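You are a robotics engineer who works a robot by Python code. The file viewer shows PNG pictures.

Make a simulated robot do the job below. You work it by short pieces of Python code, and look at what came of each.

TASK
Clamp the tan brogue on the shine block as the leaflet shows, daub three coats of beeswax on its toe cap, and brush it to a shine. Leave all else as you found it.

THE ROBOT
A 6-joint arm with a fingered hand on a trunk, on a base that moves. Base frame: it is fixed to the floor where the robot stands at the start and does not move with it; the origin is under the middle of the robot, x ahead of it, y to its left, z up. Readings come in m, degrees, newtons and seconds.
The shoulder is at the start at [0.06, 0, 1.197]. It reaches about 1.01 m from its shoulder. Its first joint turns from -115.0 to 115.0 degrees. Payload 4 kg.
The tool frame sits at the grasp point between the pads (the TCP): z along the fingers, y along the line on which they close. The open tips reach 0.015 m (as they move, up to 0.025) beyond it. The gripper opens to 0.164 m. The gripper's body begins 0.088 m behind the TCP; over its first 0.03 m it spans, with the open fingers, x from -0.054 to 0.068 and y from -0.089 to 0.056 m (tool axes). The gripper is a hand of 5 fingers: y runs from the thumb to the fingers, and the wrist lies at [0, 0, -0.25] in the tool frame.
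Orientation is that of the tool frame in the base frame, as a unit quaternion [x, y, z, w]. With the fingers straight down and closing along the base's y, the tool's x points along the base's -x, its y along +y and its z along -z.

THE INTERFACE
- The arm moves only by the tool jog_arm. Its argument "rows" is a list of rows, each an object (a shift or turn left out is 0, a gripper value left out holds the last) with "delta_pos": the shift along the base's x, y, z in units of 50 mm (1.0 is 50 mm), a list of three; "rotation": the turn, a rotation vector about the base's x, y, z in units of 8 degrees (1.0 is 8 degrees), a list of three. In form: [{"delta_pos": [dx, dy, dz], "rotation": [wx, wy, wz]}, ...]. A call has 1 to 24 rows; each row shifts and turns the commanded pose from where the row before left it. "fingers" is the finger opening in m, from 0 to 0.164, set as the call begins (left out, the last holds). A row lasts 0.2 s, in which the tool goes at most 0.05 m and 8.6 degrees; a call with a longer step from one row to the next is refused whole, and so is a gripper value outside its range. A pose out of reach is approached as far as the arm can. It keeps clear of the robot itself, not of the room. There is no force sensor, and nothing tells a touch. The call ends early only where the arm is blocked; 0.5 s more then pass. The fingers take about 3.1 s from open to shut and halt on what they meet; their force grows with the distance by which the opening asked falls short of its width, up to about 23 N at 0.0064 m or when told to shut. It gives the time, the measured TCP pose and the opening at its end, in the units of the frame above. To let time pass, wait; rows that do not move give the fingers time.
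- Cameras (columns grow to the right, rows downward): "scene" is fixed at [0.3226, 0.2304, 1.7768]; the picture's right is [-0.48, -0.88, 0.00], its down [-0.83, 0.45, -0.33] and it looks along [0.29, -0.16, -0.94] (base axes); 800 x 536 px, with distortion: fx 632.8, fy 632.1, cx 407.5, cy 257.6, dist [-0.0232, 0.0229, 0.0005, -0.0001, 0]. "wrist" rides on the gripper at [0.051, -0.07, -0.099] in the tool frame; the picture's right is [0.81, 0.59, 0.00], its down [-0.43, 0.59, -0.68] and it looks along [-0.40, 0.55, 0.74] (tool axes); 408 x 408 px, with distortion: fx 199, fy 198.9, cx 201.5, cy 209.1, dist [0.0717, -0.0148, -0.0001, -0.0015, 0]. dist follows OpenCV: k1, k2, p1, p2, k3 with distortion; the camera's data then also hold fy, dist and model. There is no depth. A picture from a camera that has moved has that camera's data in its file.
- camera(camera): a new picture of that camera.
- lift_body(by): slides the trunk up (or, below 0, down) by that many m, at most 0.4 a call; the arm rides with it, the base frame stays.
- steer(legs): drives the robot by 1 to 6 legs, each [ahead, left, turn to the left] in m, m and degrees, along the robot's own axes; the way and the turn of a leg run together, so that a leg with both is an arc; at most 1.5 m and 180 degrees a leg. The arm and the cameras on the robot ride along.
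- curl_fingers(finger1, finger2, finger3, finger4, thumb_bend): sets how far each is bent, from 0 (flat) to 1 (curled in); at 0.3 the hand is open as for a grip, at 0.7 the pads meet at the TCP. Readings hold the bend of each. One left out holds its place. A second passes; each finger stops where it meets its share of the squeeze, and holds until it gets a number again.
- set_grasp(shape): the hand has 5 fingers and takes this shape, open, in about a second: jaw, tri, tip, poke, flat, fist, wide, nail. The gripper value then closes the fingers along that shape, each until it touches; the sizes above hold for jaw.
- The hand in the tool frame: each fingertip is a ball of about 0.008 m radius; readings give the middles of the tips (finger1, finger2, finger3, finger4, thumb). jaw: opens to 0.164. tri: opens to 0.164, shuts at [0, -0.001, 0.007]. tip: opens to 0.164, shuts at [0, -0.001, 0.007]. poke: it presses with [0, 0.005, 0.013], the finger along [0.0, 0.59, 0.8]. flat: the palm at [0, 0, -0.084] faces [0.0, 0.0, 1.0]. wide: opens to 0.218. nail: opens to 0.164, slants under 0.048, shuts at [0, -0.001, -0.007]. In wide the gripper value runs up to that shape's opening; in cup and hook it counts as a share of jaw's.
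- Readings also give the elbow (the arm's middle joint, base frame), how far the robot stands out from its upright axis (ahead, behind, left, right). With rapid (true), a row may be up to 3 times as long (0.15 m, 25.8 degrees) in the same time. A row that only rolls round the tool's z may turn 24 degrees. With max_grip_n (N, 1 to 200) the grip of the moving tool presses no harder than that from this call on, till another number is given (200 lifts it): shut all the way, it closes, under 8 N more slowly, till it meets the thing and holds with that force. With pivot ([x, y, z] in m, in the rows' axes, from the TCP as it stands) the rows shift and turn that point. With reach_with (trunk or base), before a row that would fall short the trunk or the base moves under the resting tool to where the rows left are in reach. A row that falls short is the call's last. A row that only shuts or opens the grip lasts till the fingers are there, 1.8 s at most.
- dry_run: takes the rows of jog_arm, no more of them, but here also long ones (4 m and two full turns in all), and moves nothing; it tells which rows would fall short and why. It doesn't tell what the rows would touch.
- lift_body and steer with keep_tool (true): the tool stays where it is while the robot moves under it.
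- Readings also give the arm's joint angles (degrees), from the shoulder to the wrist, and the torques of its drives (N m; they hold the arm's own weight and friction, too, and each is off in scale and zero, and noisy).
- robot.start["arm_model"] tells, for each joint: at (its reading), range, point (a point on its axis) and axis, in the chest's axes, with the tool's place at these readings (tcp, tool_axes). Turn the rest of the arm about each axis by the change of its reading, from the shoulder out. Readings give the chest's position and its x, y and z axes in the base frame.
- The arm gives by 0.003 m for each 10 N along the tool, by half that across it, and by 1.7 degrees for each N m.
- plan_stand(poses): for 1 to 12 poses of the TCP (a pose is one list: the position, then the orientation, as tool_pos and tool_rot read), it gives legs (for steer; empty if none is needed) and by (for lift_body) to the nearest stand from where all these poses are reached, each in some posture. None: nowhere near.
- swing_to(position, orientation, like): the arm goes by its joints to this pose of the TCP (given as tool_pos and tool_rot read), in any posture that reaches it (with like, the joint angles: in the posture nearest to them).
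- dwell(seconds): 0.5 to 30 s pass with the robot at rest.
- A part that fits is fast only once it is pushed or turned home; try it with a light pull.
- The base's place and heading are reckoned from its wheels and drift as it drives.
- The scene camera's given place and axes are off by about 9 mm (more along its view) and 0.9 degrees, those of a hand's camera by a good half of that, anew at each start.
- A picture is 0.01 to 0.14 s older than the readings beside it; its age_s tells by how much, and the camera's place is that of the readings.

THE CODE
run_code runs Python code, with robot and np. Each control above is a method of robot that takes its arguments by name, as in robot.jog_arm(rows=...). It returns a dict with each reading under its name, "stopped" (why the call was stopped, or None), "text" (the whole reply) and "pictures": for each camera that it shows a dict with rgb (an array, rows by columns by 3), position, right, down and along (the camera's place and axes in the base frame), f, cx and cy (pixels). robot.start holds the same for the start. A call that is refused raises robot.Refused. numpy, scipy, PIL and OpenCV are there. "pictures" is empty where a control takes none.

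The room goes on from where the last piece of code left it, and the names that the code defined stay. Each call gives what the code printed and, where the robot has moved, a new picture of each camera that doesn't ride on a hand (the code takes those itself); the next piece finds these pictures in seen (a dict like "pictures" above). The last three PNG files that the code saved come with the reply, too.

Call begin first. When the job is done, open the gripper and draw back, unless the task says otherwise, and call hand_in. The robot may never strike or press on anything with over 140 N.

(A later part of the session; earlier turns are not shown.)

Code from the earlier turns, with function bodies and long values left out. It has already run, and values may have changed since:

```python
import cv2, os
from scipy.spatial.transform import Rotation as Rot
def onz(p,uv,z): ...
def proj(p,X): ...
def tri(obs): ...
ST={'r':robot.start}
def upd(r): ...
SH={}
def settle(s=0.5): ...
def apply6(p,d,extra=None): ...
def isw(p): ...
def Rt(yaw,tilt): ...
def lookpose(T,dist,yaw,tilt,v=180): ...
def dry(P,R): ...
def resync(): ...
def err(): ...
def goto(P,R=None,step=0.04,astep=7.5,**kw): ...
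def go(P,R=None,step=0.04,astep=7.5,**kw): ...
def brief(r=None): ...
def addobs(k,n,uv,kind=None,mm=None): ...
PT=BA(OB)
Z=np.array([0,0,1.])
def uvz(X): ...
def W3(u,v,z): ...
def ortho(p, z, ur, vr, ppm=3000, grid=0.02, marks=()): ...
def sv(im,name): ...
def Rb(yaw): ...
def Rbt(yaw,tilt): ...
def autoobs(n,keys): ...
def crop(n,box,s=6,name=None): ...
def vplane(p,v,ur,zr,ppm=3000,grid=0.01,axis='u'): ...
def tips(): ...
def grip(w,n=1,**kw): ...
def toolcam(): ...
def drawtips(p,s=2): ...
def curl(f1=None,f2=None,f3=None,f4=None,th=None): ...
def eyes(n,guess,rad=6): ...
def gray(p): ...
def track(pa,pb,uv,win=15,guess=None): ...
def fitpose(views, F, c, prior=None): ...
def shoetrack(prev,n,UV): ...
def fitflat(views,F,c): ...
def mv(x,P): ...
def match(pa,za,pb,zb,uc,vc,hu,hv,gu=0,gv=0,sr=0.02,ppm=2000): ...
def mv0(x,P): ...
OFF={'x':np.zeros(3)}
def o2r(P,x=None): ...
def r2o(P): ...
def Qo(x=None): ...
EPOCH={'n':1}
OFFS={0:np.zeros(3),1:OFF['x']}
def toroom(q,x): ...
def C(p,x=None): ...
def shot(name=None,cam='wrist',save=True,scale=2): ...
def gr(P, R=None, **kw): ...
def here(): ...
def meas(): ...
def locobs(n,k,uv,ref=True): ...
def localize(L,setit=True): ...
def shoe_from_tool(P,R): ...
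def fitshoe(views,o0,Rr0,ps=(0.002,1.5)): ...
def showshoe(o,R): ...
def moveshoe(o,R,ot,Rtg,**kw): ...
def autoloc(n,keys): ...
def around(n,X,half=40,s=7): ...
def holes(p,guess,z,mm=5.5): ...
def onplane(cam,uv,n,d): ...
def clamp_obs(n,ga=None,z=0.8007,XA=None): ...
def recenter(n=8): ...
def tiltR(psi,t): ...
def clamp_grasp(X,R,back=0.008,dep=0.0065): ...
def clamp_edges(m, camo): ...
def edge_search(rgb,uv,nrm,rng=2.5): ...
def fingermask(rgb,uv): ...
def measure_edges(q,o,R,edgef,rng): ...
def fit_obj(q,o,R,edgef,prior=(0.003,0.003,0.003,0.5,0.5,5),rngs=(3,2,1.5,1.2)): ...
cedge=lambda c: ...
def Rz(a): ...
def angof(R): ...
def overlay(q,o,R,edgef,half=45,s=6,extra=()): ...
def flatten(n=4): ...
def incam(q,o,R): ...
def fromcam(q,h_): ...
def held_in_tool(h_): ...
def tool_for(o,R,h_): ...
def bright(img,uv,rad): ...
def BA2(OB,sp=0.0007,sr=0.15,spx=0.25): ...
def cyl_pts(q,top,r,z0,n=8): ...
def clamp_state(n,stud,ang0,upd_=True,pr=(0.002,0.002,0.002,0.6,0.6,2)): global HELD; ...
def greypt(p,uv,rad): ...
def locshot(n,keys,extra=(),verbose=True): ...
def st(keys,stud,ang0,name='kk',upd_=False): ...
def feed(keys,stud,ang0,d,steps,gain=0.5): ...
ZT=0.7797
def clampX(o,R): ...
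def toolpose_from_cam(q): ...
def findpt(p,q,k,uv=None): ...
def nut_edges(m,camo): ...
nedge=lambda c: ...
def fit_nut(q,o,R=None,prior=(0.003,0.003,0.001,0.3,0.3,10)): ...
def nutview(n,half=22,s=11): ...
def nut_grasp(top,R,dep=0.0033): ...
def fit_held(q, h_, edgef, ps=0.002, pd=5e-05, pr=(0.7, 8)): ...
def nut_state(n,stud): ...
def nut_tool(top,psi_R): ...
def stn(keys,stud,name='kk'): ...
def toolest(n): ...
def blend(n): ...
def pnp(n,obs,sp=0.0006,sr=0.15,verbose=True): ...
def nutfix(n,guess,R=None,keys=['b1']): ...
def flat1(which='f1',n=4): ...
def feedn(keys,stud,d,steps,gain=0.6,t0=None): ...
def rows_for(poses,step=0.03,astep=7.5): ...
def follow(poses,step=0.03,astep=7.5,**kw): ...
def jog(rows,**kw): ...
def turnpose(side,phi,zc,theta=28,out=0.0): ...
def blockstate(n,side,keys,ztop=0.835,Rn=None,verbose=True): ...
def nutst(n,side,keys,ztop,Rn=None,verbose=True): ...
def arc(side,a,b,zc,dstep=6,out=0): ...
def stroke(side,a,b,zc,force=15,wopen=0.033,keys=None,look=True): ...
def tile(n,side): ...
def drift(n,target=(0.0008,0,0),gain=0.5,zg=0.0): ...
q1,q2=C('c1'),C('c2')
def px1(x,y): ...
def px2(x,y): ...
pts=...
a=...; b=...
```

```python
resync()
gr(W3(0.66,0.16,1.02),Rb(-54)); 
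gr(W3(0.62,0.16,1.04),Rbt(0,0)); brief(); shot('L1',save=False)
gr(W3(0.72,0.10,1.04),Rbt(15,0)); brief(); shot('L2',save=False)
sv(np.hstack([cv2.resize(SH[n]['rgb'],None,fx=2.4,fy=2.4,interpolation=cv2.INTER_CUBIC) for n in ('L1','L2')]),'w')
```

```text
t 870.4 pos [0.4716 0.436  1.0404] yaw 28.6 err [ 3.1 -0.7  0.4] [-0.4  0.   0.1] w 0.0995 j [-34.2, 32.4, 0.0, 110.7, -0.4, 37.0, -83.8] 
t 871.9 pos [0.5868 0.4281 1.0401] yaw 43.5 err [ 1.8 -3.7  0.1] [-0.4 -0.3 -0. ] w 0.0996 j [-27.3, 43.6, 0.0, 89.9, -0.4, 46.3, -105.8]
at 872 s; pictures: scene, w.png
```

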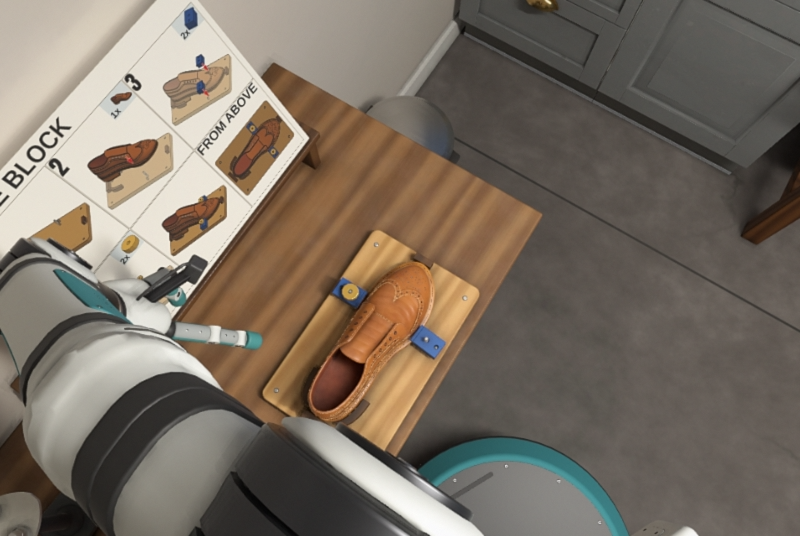

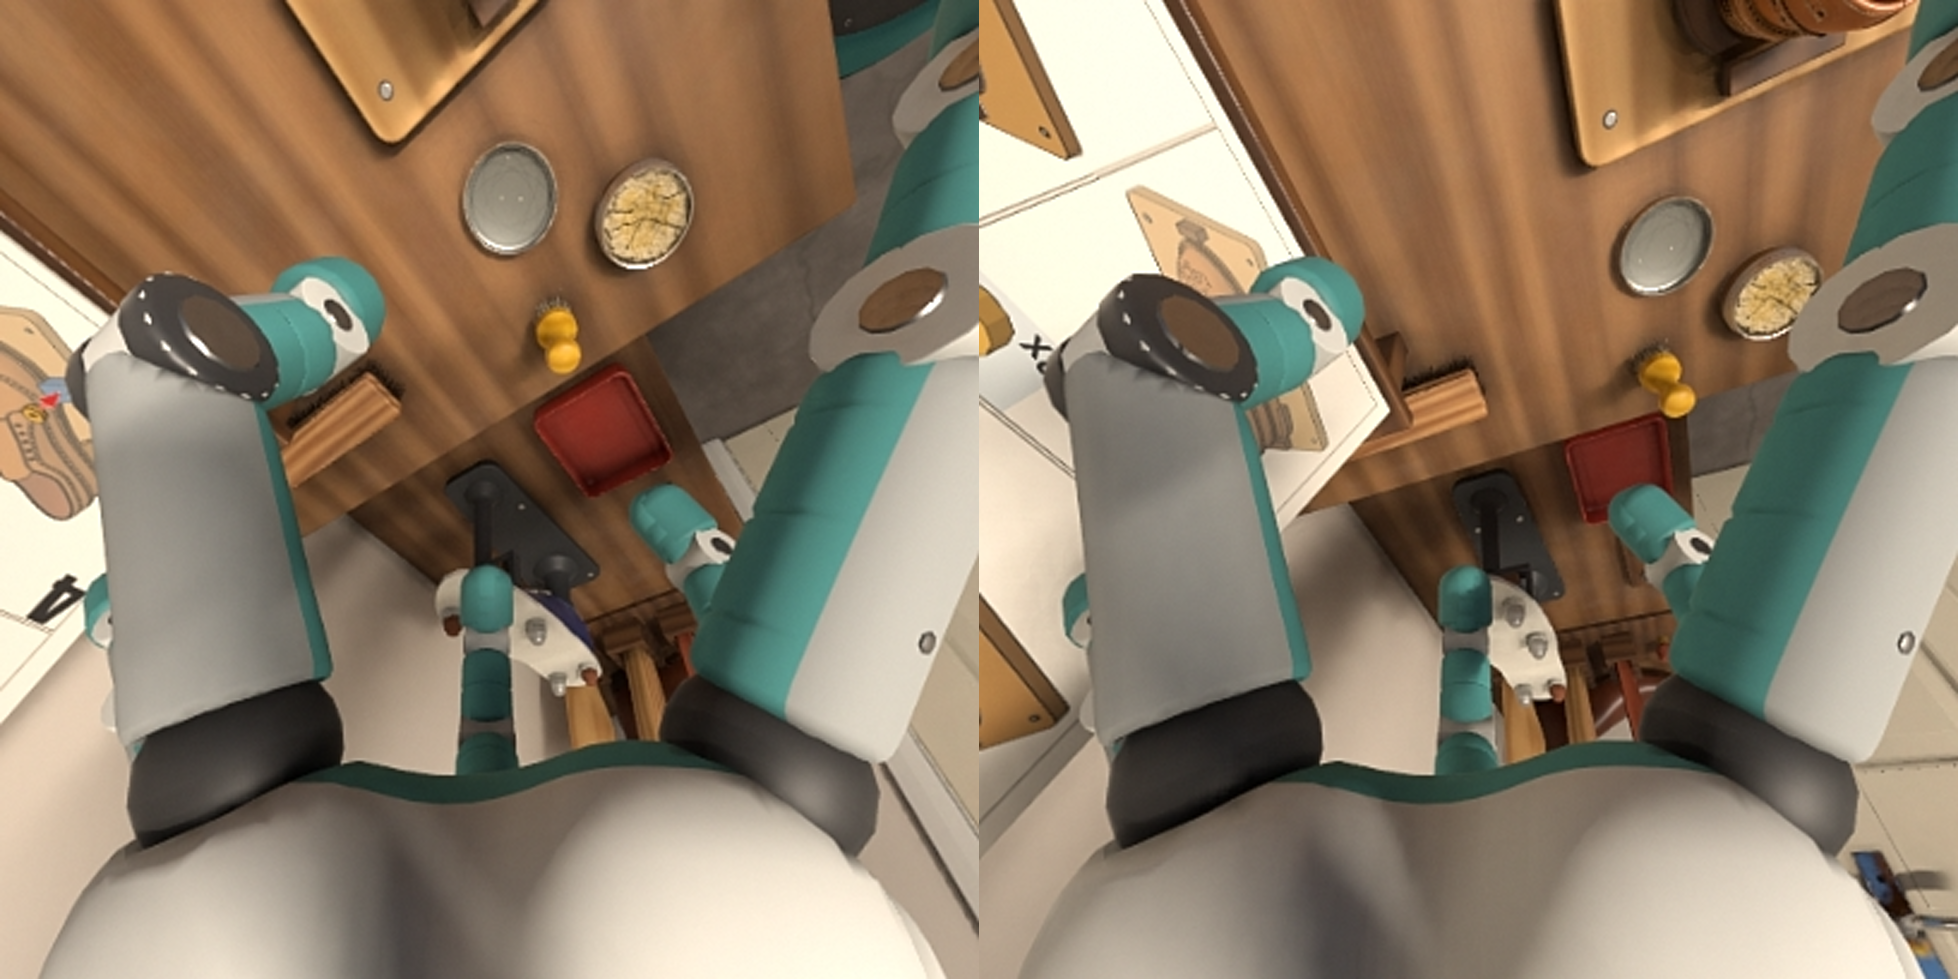

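```python
qa,qb=C('L1'),C('L2')
def p24(x,y): return ((x+.5)/2.4-.5,(y+.5)/2.4-.5)
for k,a,b in [('mid',(537,631),(559,645)),('far1',(559,683),(545,692)),('far2',(591,675),(579,692)),('dot',(521,507),(540,519))]:
    X,res=tri([(qa,p24(*a)),(qb,p24(*b))]); print(k,uvz(X).round(4),np.round(res,1).tolist())
qs=C('S0')
X,res=tri([(qa,p24(437,595)),(C('c2'),px2(780,420))]); print(uvz(X),res)
ims=[ortho(q,0.89,(0.68,0.98),(0.2,0.62),1500,0.05) for q in (qa,qb,qs)]
sv(np.hstack(ims),'o')
ims=[ortho(q,0.87,(0.68,0.98),(0.2,0.62),1500,0.05) for q in (C('c1'),C('c2'),qs)]
sv(np.hstack(ims),'o2')
```

```text
mid [0.7762 0.4698 0.8728] [[0.0, 0.2], [0.0, -0.2]]
far1 [0.8309 0.6171 0.85  ] [[-0.0, -0.4], [-0.0, 0.4]]
far2 [0.7858 0.6162 0.8553] [[0.0, 0.3], [0.0, -0.3]]
dot [0.7792 0.4638 0.6868] [[-0.0, -0.1], [-0.0, 0.1]]
[0.7773 0.3209 0.913 ] [array([ 2.9673, -1.0983]), array([-4.2791,  5.9346])]
at 872 s; pictures: o.png, o2.png
```

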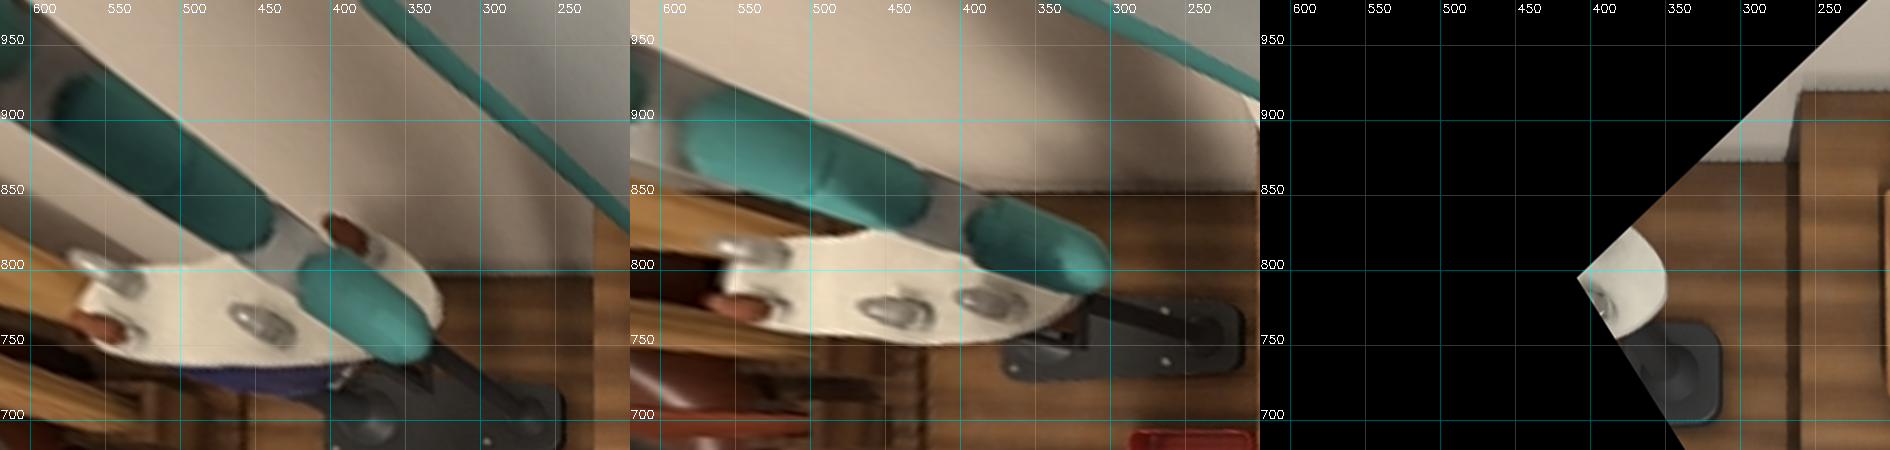

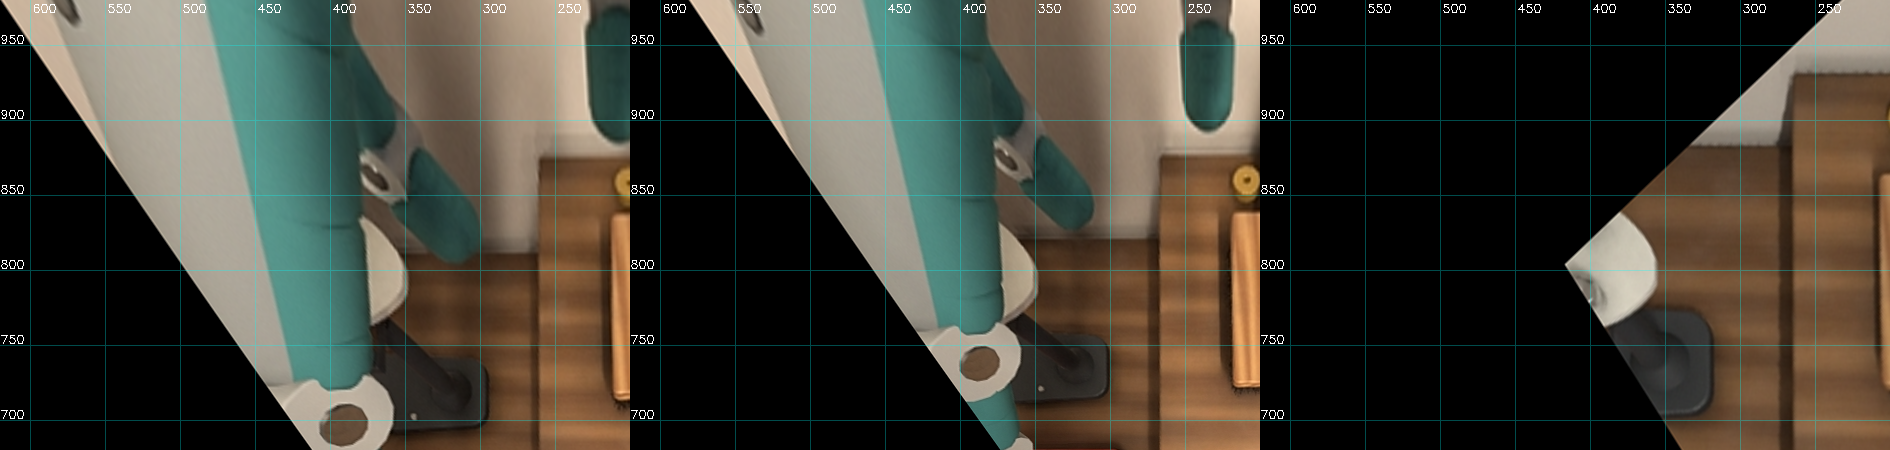

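```python
ns=['a1','a2','a3','a4','a5','b1','b2','b3','b4','b5','b6','c3']
ims=[SH[n]['rgb'] for n in ns]
print([i.shape for i in ims])
ims=[cv2.resize(i,(408,408)) for i in ims]
sv(np.vstack([np.hstack(ims[i:i+4]) for i in (0,4,8)]),'m')
```

```text
[(408, 408, 3), (408, 408, 3), (408, 408, 3), (408, 408, 3), (408, 408, 3), (408, 408, 3), (408, 408, 3), (408, 408, 3), (408, 408, 3), (408, 408, 3), (408, 408, 3), (408, 408, 3)]
at 872 s; pictures: m.png
```

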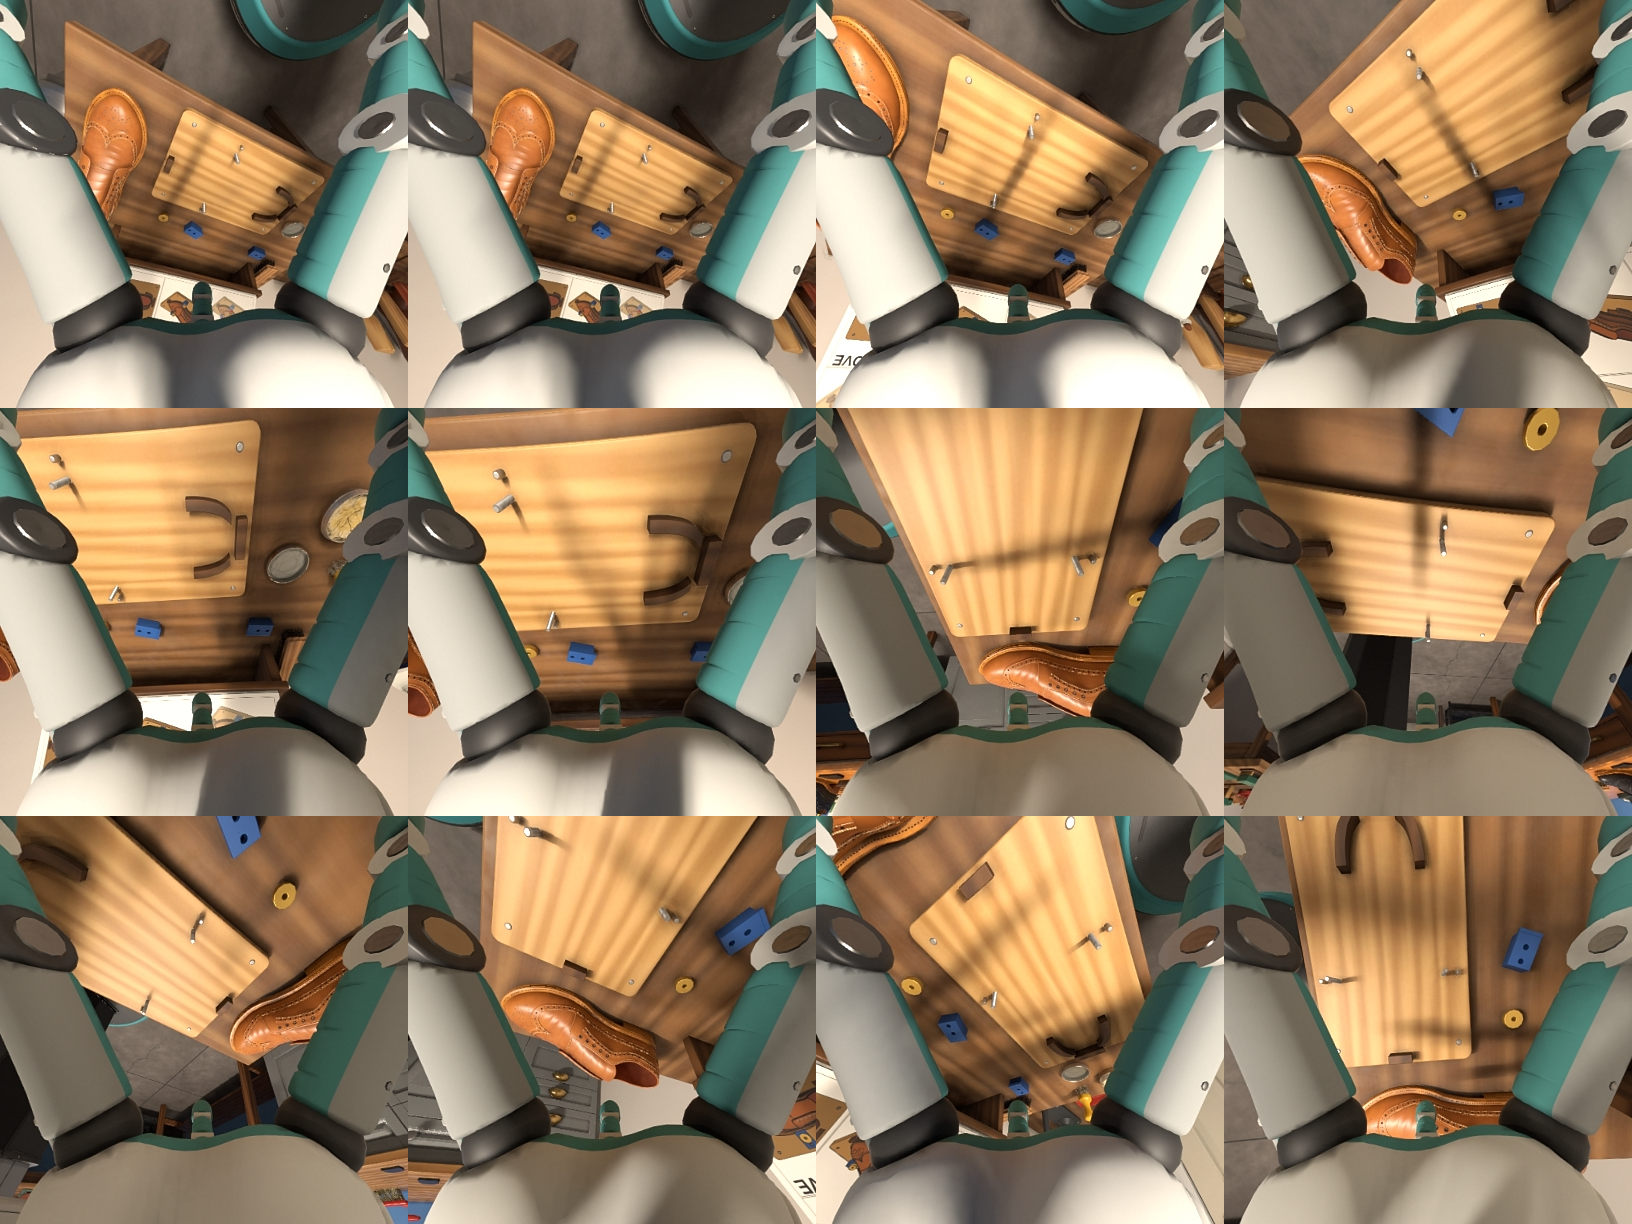

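```python
ims=[]
for n in ('a1','a2','a3'):
    im=ortho(C(n),0.0,(0.1,0.9),(-0.5,0.45),650,0.1); ims.append(np.clip(im*1.8,0,255).astype(np.uint8))
sv(np.hstack(ims),'o')
sv(np.clip(crop('a1',(90,0,360,170),5)*2.0,0,255).astype(np.uint8),'a')
```

```text
at 872 s; pictures: o.png, a.png
```

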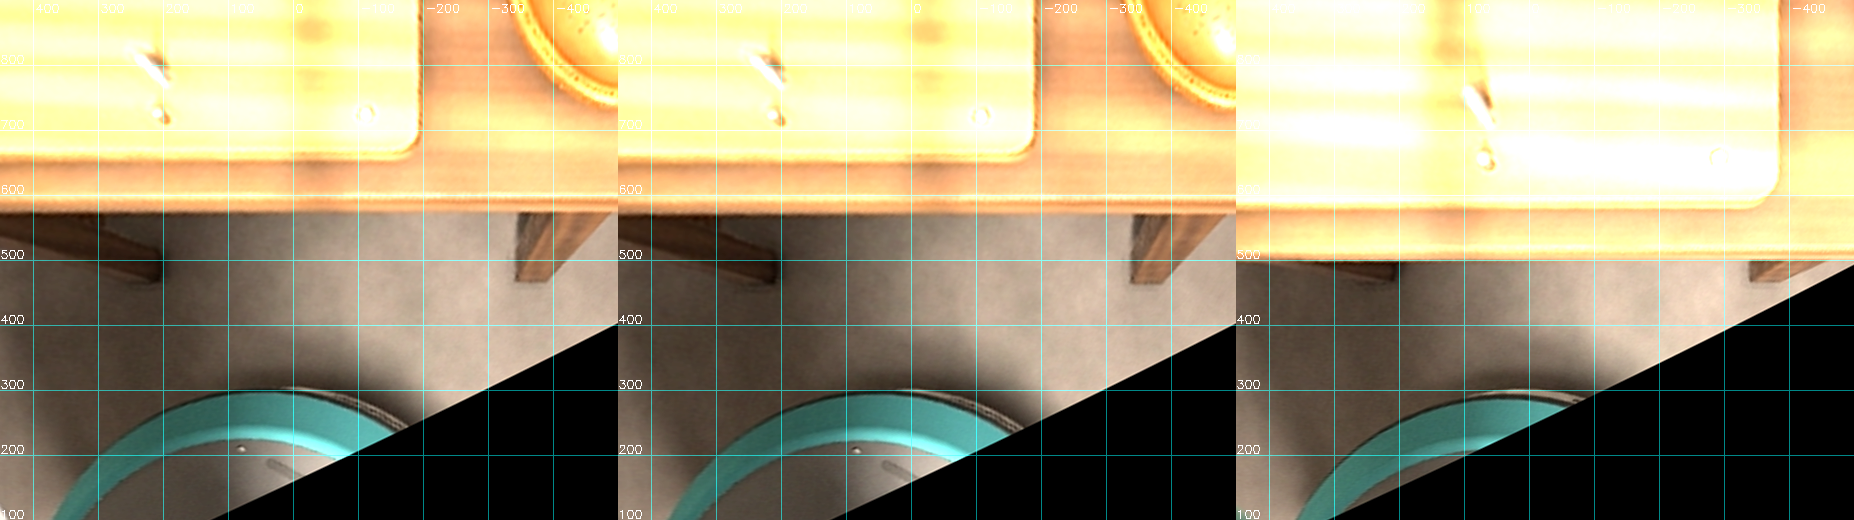

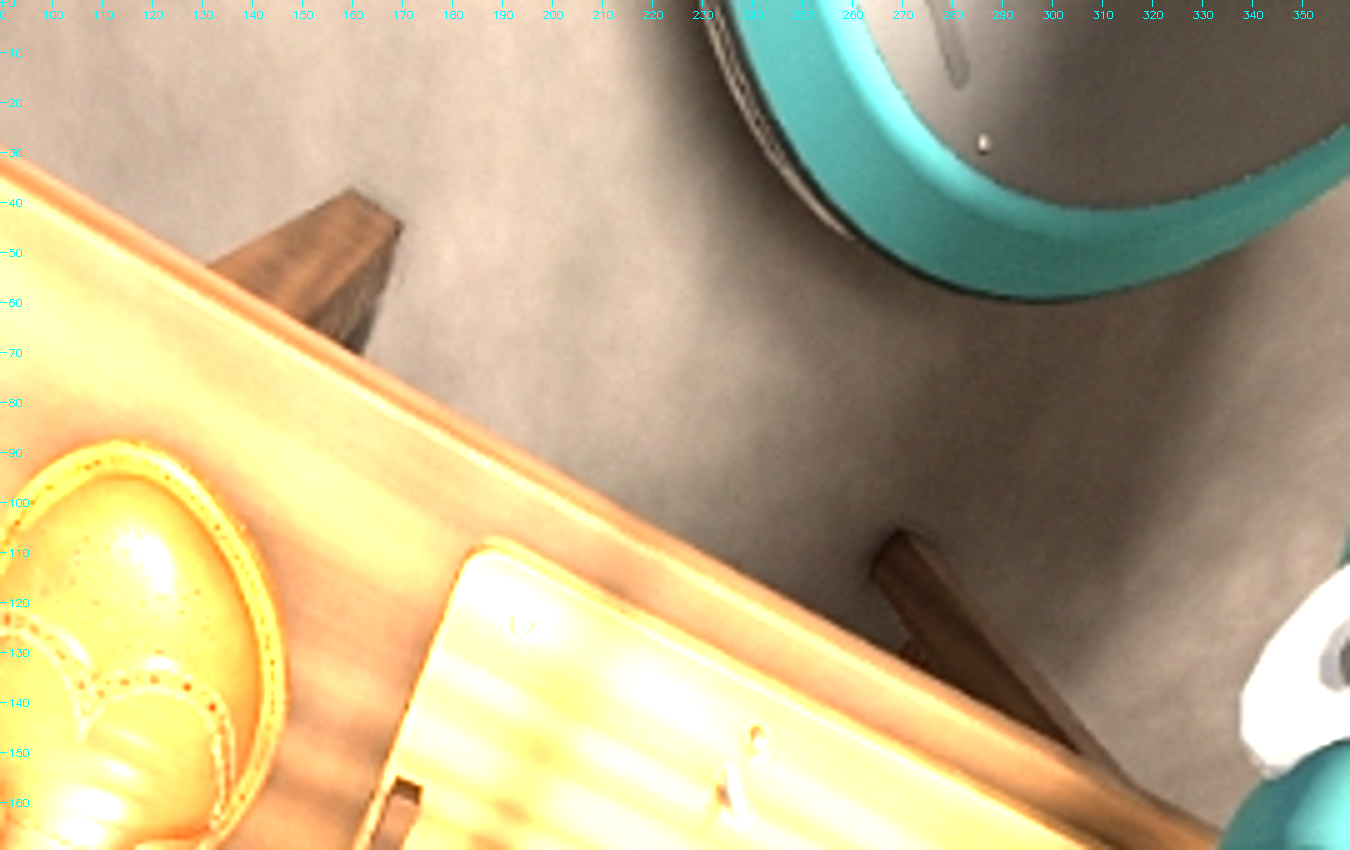

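```python
resync()
gr(W3(0.52,-0.06,1.04),Rb(0)); brief()
r=upd(robot.steer(legs=[[0.053,0.028,0]])); print(r['stopped'],r['robot x, y, heading'])
print(OFF,OFFS,EPOCH)
EPOCH['n']=2; OFF['x']=OFF['x'].copy(); OFFS[2]=OFF['x']; resync(); settle(); brief()
shot('u1',save=False); sv(cv2.resize(SH['u1']['rgb'],None,fx=2.4,fy=2.4,interpolation=cv2.INTER_CUBIC),'w')
for k in ['b1','b2','b3','b4','studB','cA','cB']: print(k,proj(C('u1'),PT[k])[0].round(1))
```

```text
t 874.3 pos [0.4837 0.1958 1.0408] yaw 28.7 err [-2.1  0.2  0.8] [0.4 0.1 0.2] w 0.0996 j [-5.0, 24.9, 0.0, 124.0, 0.6, 31.1, -113.9] 
None [0.0533, 0.1796, 0.3]
{'x': array([ 0.    , -0.0007, -0.0017])} {0: array([0., 0., 0.]), 1: array([ 0.    , -0.0007, -0.0017])} {'n': 1}
t 876.5 pos [0.5375 0.223  1.0395] yaw 28.7 err [ 0.3  0.  -0.2] [0. 0. 0.] w 0.0996 j [-5.0, 24.9, 0.0, 124.0, 0.6, 31.1, -113.9] 
b1 [96.4  3.9]
b2 [ 217.6 -160.3]
b3 [307.6 119.3]
b4 [220.2 171.4]
studB [256.5 -12.8]
cA [151.5  88.6]
cB [270.7 -27.5]
at 876 s; pictures: scene, w.png
```

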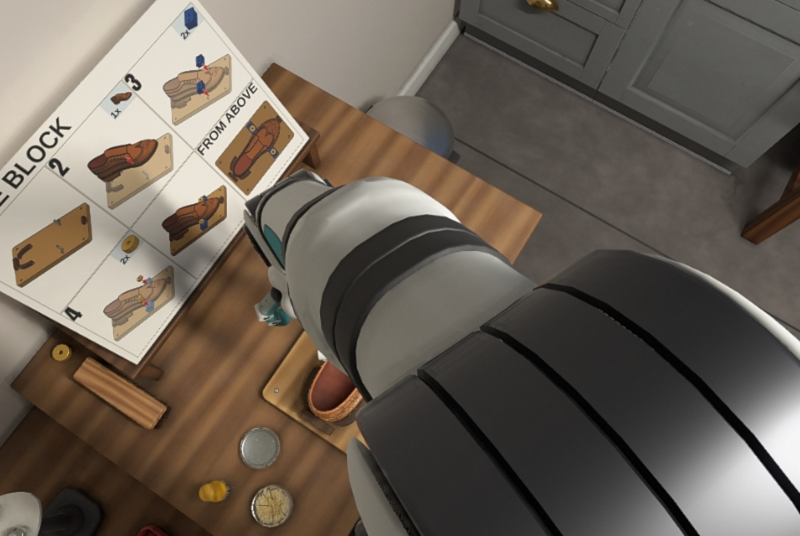

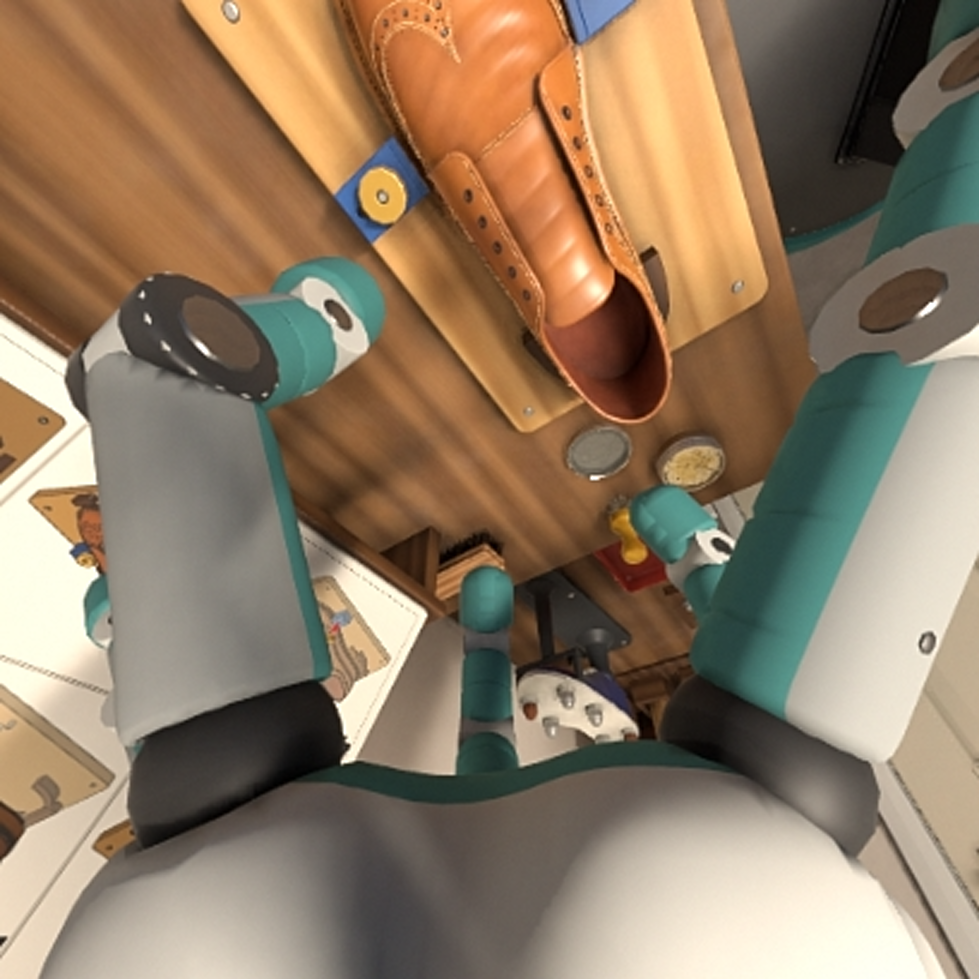

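```python
L=autoloc('u1',['b1','b3','b4']); localize(L)
gr(W3(0.62,0.05,1.0),Rb(0)); shot('u2',save=False); L+=autoloc('u2',['b3','b4']); localize(L)
r=upd(robot.lift_body(by=-0.12,keep_tool=True)); brief(); print(r['trunk travel left (down, up)'])
grip(0.065)
gr(W3(0.70,0.19,0.94),Rb(0)); brief(); shot('u3',save=False)
sv(cv2.resize(SH['u3']['rgb'],None,fx=2.4,fy=2.4,interpolation=cv2.INTER_CUBIC),'w')
```

```text
off [-0.6323 -0.5303] -0.1601007677794967 sd [1.039  0.9916] 0.16689476073951326 res [0.1, 0.2, 0.6]
off [-0.3705 -1.2889] -0.08351803341934325 sd [0.7416 0.7065] 0.13047082472110447 res [0.1, 0.1, 0.6, 0.2, 0.2]
t 880.8 pos [0.5198 0.3406 1.005 ] yaw 28.6 err [-1.7  0.7  5. ] [-0.1  0.1 -0. ] w 0.0996 j [-20.8, 15.6, 0.0, 121.2, 0.1, 43.3, -97.6] 
[-0.722, 0.268]
t 884.3 pos [0.5214 0.5028 0.9433] yaw 28.6 err [-3.5  1.   3.3] [0.  0.4 0.1] w 0.0635 j [-37.7, 32.3, 0.0, 106.1, 0.2, 41.7, -80.8]
at 884 s; pictures: scene, w.png
```

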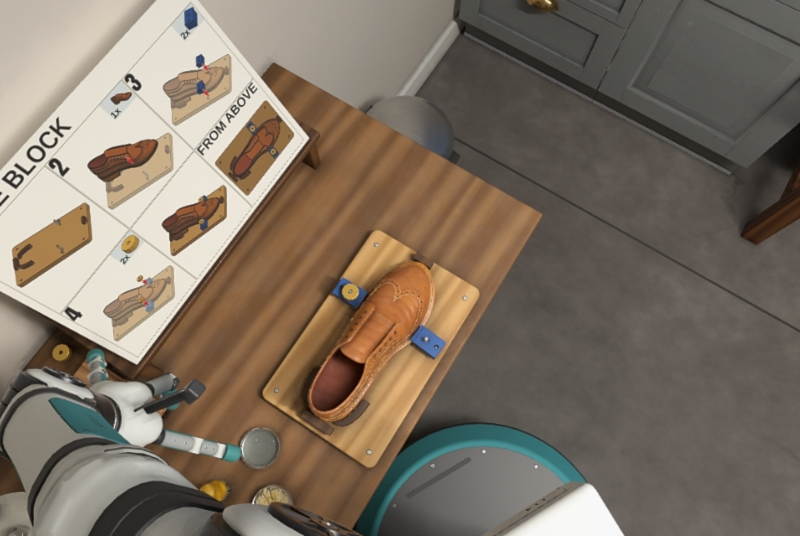

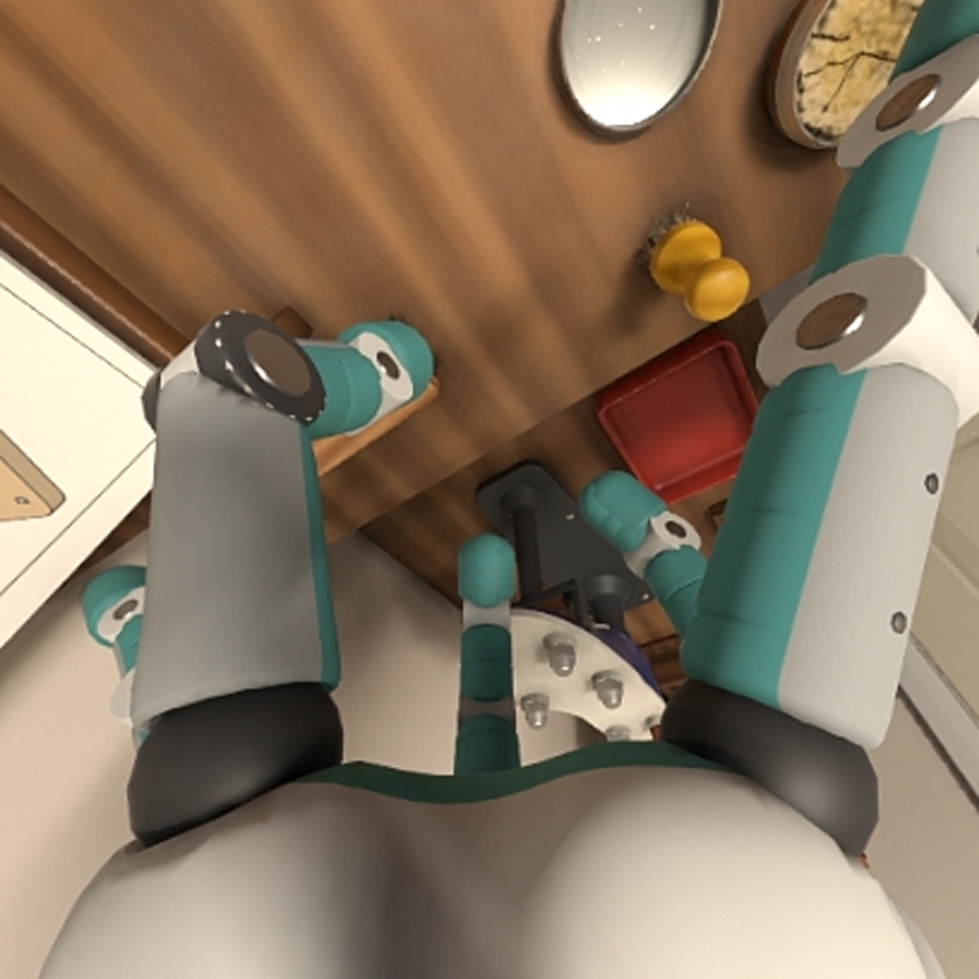

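```python
resync()
a=vplane(C('L2'),0.178,(0.72,0.84),(0.77,0.84),6000); b=vplane(C('L1'),0.178,(0.72,0.84),(0.77,0.84),6000)
sv(np.hstack([a,b]),'v')
sv(np.hstack([crop('u3',(255,75,325,145),8),crop('L1',(200,105,270,175),8),crop('L2',(250,120,320,190),8)]),'d')
```

```text
at 884 s; pictures: v.png, d.png
```

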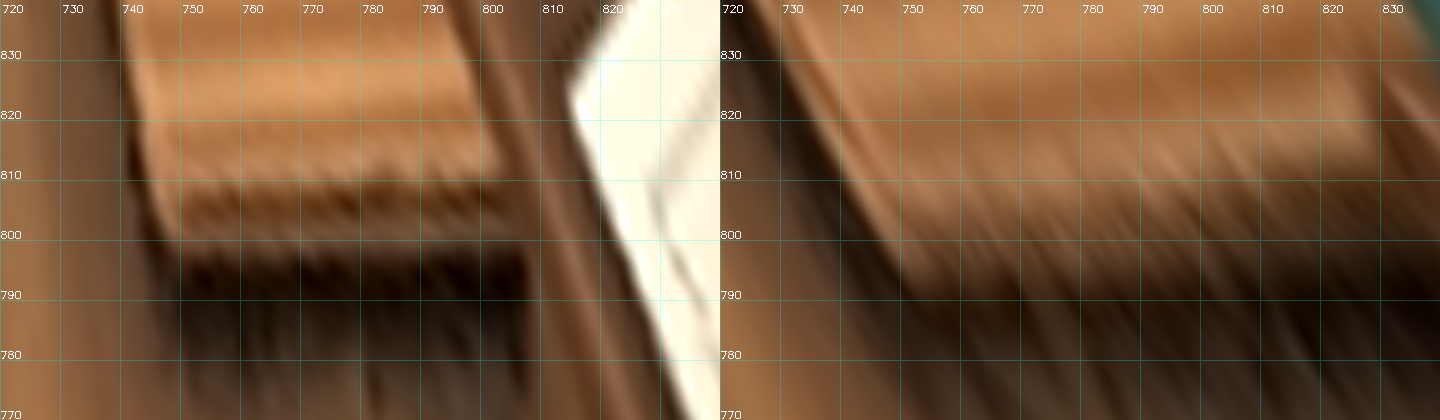

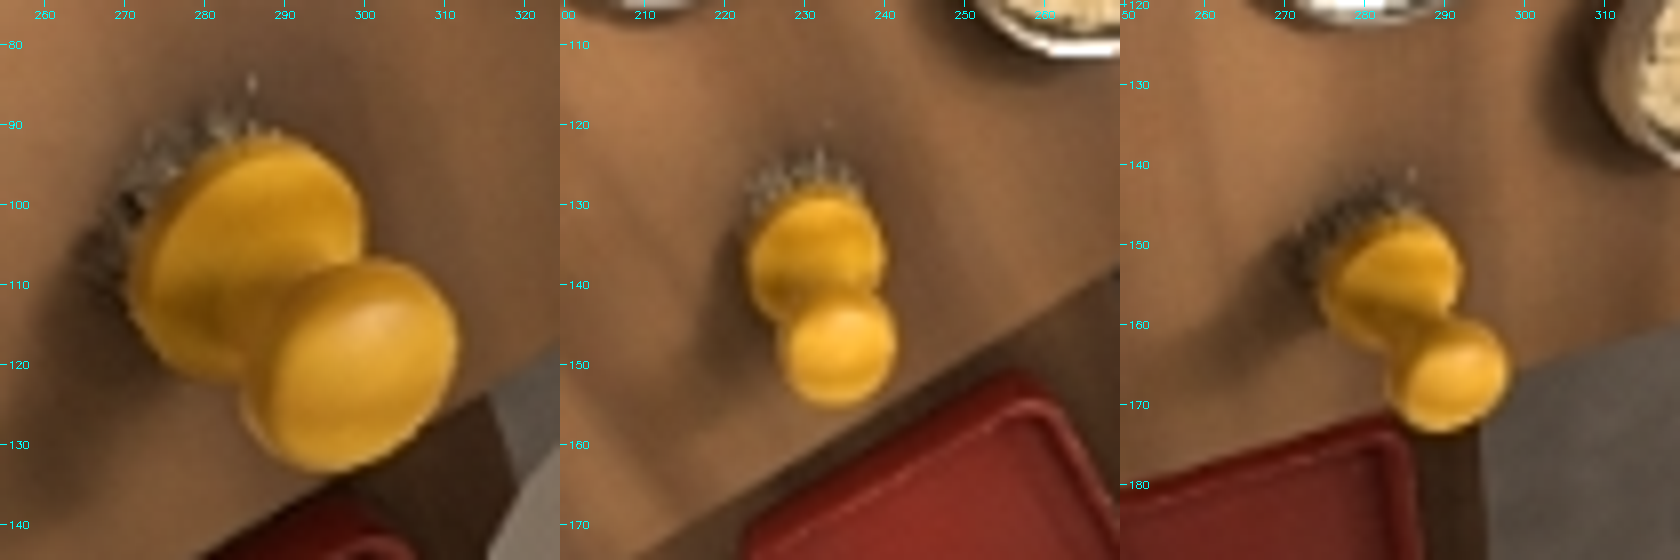

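```python
X,res=tri([(C('u3'),(298,120)),(C('L1'),(234,148)),(C('L2'),(290.5,166.3))]); print('knob',uvz(X).round(4),np.round(res,1).tolist()); PT['knob']=X
X,res=tri([(C('u3'),(285,106.5)),(C('L1'),(231.5,136.5)),(C('L2'),(283.3,154.5))]); print('head',uvz(X).round(4),np.round(res,1).tolist())
def lean(dirdeg,th): 
    od=W3(np.cos(np.radians(dirdeg)),np.sin(np.radians(dirdeg)),0); return Rot.from_rotvec(np.cross(Z,od)*th,degrees=True)
def tq(): return [ST['r']['joint torques'][i] for i in (0,1,3,5)]
def over(n,pts=(),lines=(),s=2.4):
    q=C(n); im=cv2.resize(SH[n]['rgb'],None,fx=s,fy=s,interpolation=cv2.INTER_CUBIC)
    f=lambda X: tuple(np.round((proj(q,X)[0]+.5)*s-.5).astype(int).tolist())
    for X in pts: cv2.drawMarker(im,f(X),(255,0,0),cv2.MARKER_CROSS,13,1)
    for Ln in lines:
        for A,B in zip(Ln[:-1],Ln[1:]):
            for t in np.arange(0,1,0.1): cv2.line(im,f(A+(B-A)*t),f(A+(B-A)*(t+0.1)),(0,255,0),1)
    return im
BR0=[W3(0.739,0.177,0.82),W3(0.739,0.214,0.82),W3(0.887,0.2155,0.82),W3(0.887,0.1783,0.82),W3(0.739,0.177,0.82)]
RB1=lean(180,12)*Rb(7)
PB1=W3(0.770,0.1957,0.8105)-RB1.apply([0,-0.0028,0.007])
grip(0.055)
gr(PB1+W3(-0.012,0.005,0.10),RB1); gr(PB1+W3(-0.004,0,0.04),RB1,step=0.02); brief(); print(tq()); shot('u4',save=False)
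sv(over('u4',lines=[BR0]),'w')
```

```text
knob [0.6094 0.2315 0.8453] [[-1.6, 0.9], [0.1, -0.3], [0.7, 0.1]]
head [0.6088 0.2322 0.8016] [[-1.3, 0.6], [0.2, -0.0], [0.6, -0.1]]
t 888.4 pos [0.579  0.5389 0.8569] yaw 34.9 err [ 1.8 -1.1 -0.4] [-0.1 -0.4 -0.4] w 0.0539 j [-38.1, 44.9, 0.0, 101.4, -6.8, 21.7, -80.6] 
[-0.53, -16.36, -5.01, -0.35]
at 888 s; pictures: scene, w.png
```

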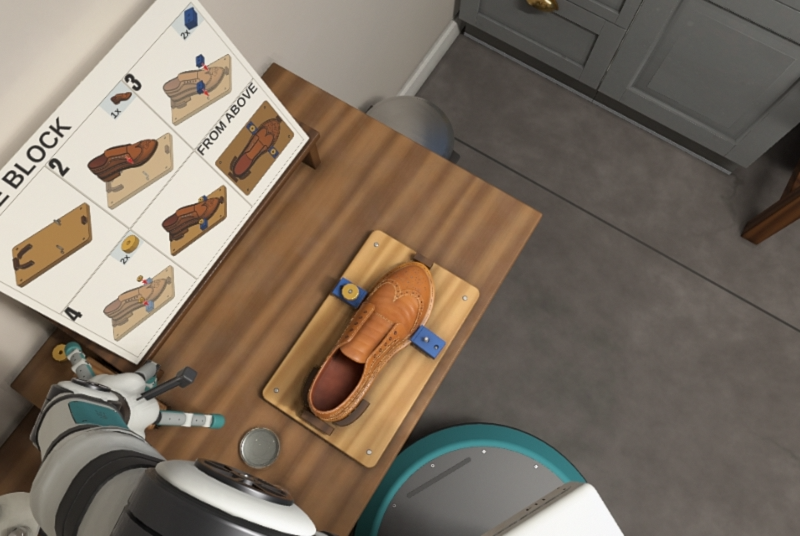

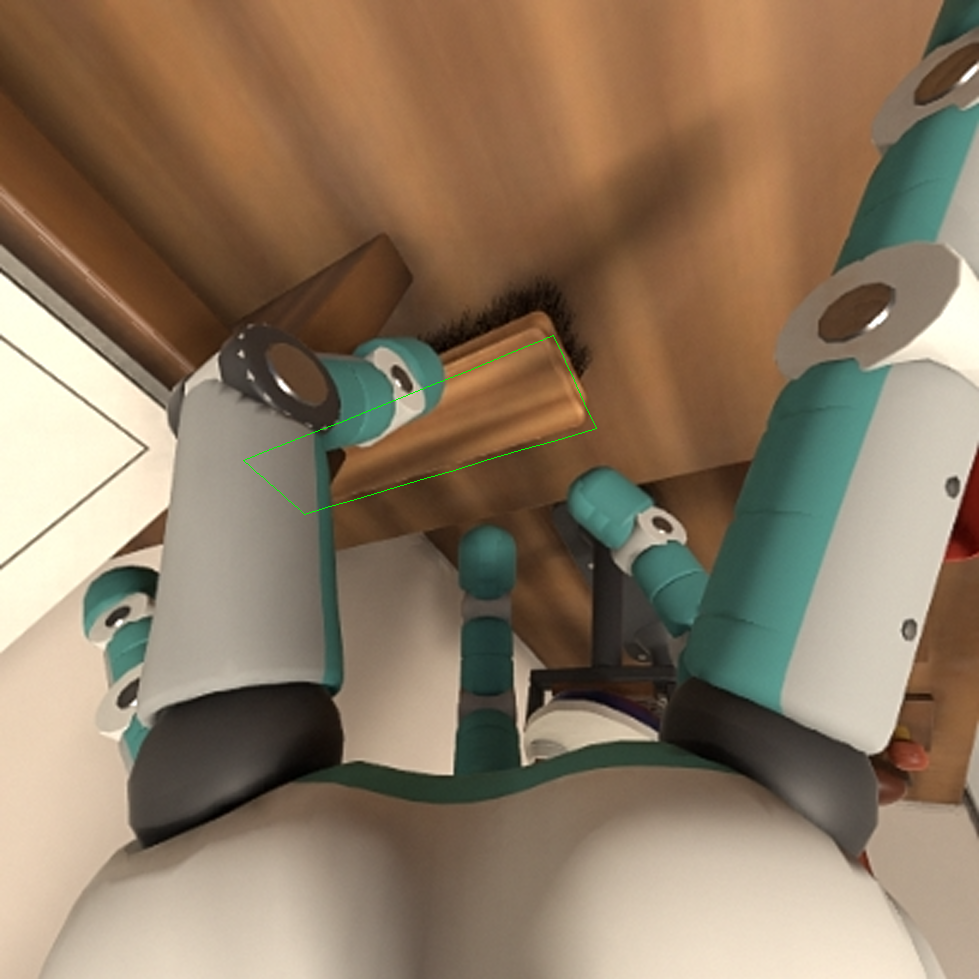

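```python
q=C('u4')
print(uvz(onz(q,p24(385,235),ZT)[0]),uvz(onz(q,p24(410,277),ZT)[0]))
for nm,a,b in [('FR',p24(587,422),px2(303,127))]:
    X,res=tri([(q,a),(C('c2'),b),(C('c1'),px1(338,180))]); print(nm,uvz(X),res)
t0=tq()
for dz in (0.02,0.008,-0.001):
    gr(PB1+W3(0,0,dz),RB1,step=0.012); print(dz,tq(),ST['r']['bend'])
    if max(abs(np.array(tq())-t0))>2.5: print('contact'); break
shot('u5',save=False); sv(over('u5',lines=[BR0]),'w')
```

```text
[0.7904 0.139  0.7797] [0.7907 0.1542 0.7797]
FR [0.7423 0.2135 0.8165] [array([-0.2836,  0.4072]), array([-0.7336,  0.9716]), array([ 0.4828, -0.9563])]
0.02 [-0.47, -16.54, -4.67, -0.38] [0.0, 0.57, 0.57, 0.0, 0.57]
0.008 [-0.34, -16.61, -4.41, -0.31] [0.0, 0.57, 0.57, 0.0, 0.57]
-0.001 [-0.42, -17.02, -4.53, -0.31] [0.0, 0.57, 0.57, 0.0, 0.57]
at 892 s; pictures: scene, w.png
```

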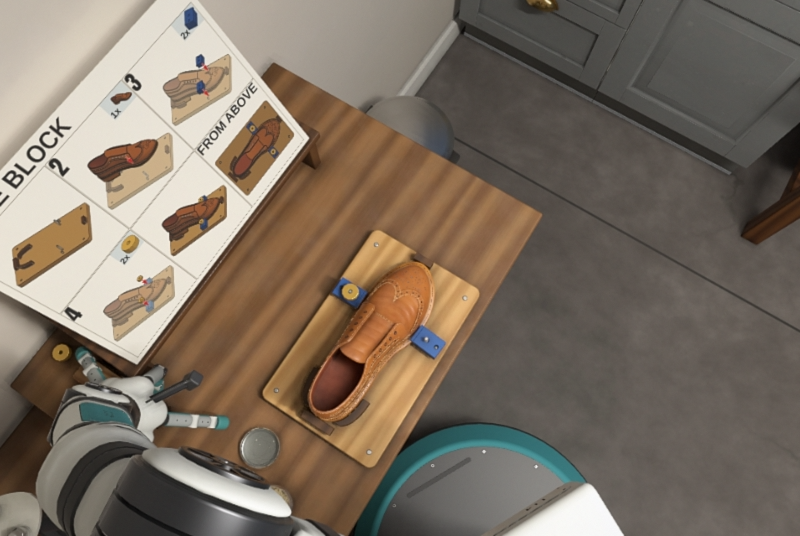

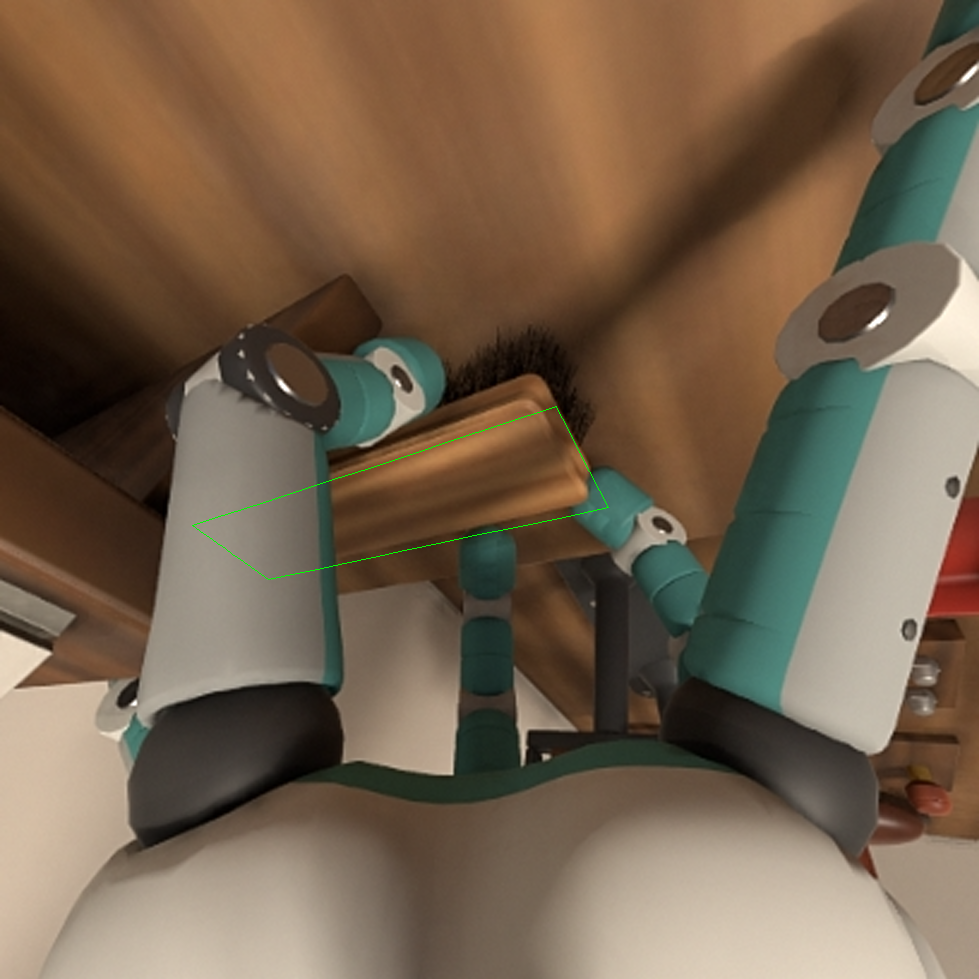

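```python
PB1=PB1+W3(0.003,-0.001,-0.002)
gr(PB1,RB1,step=0.012)
grip(0.025,max_grip_n=16); settle(); brief(); print(tq(),ST['r']['bend']); print(tips())
shot('u6',save=False)
gr(PB1+W3(-0.004,0,0.012),RB1,step=0.006); brief(); print(tq(),ST['r']['bend']); shot('u7',save=False)
sv(np.hstack([over('u6',lines=[BR0]),over('u7',lines=[BR0])]),'w')
```

```text
t 894.9 pos [0.5853 0.5434 0.8149] yaw 34.9 err [ 1.4  1.  -0.4] [-0.1 -0.4 -0.4] w 0.0423 j [-38.1, 50.9, 0.0, 97.9, -7.7, 19.2, -79.7] 
[-0.65, -16.96, -4.84, -0.37] [0.17, 0.6, 0.62, 0.23, 0.6]
[[ 0.0995 -0.0319 -0.0012]
 [ 0.0153  0.0234  0.0057]
 [-0.015   0.0221  0.005 ]
 [-0.0938 -0.0297  0.0029]
 [-0.0008 -0.0286  0.006 ]]
t 896.5 pos [0.5832 0.5413 0.826 ] yaw 34.9 err [ 2.9  0.8 -1.3] [-0.1 -0.4 -0.4] w 0.041 j [-38.2, 49.1, 0.0, 99.3, -7.4, 19.8, -79.9] 
[-0.41, -16.81, -4.9, -0.43] [0.17, 0.61, 0.61, 0.27, 0.6]
at 896 s; pictures: scene, w.png
```

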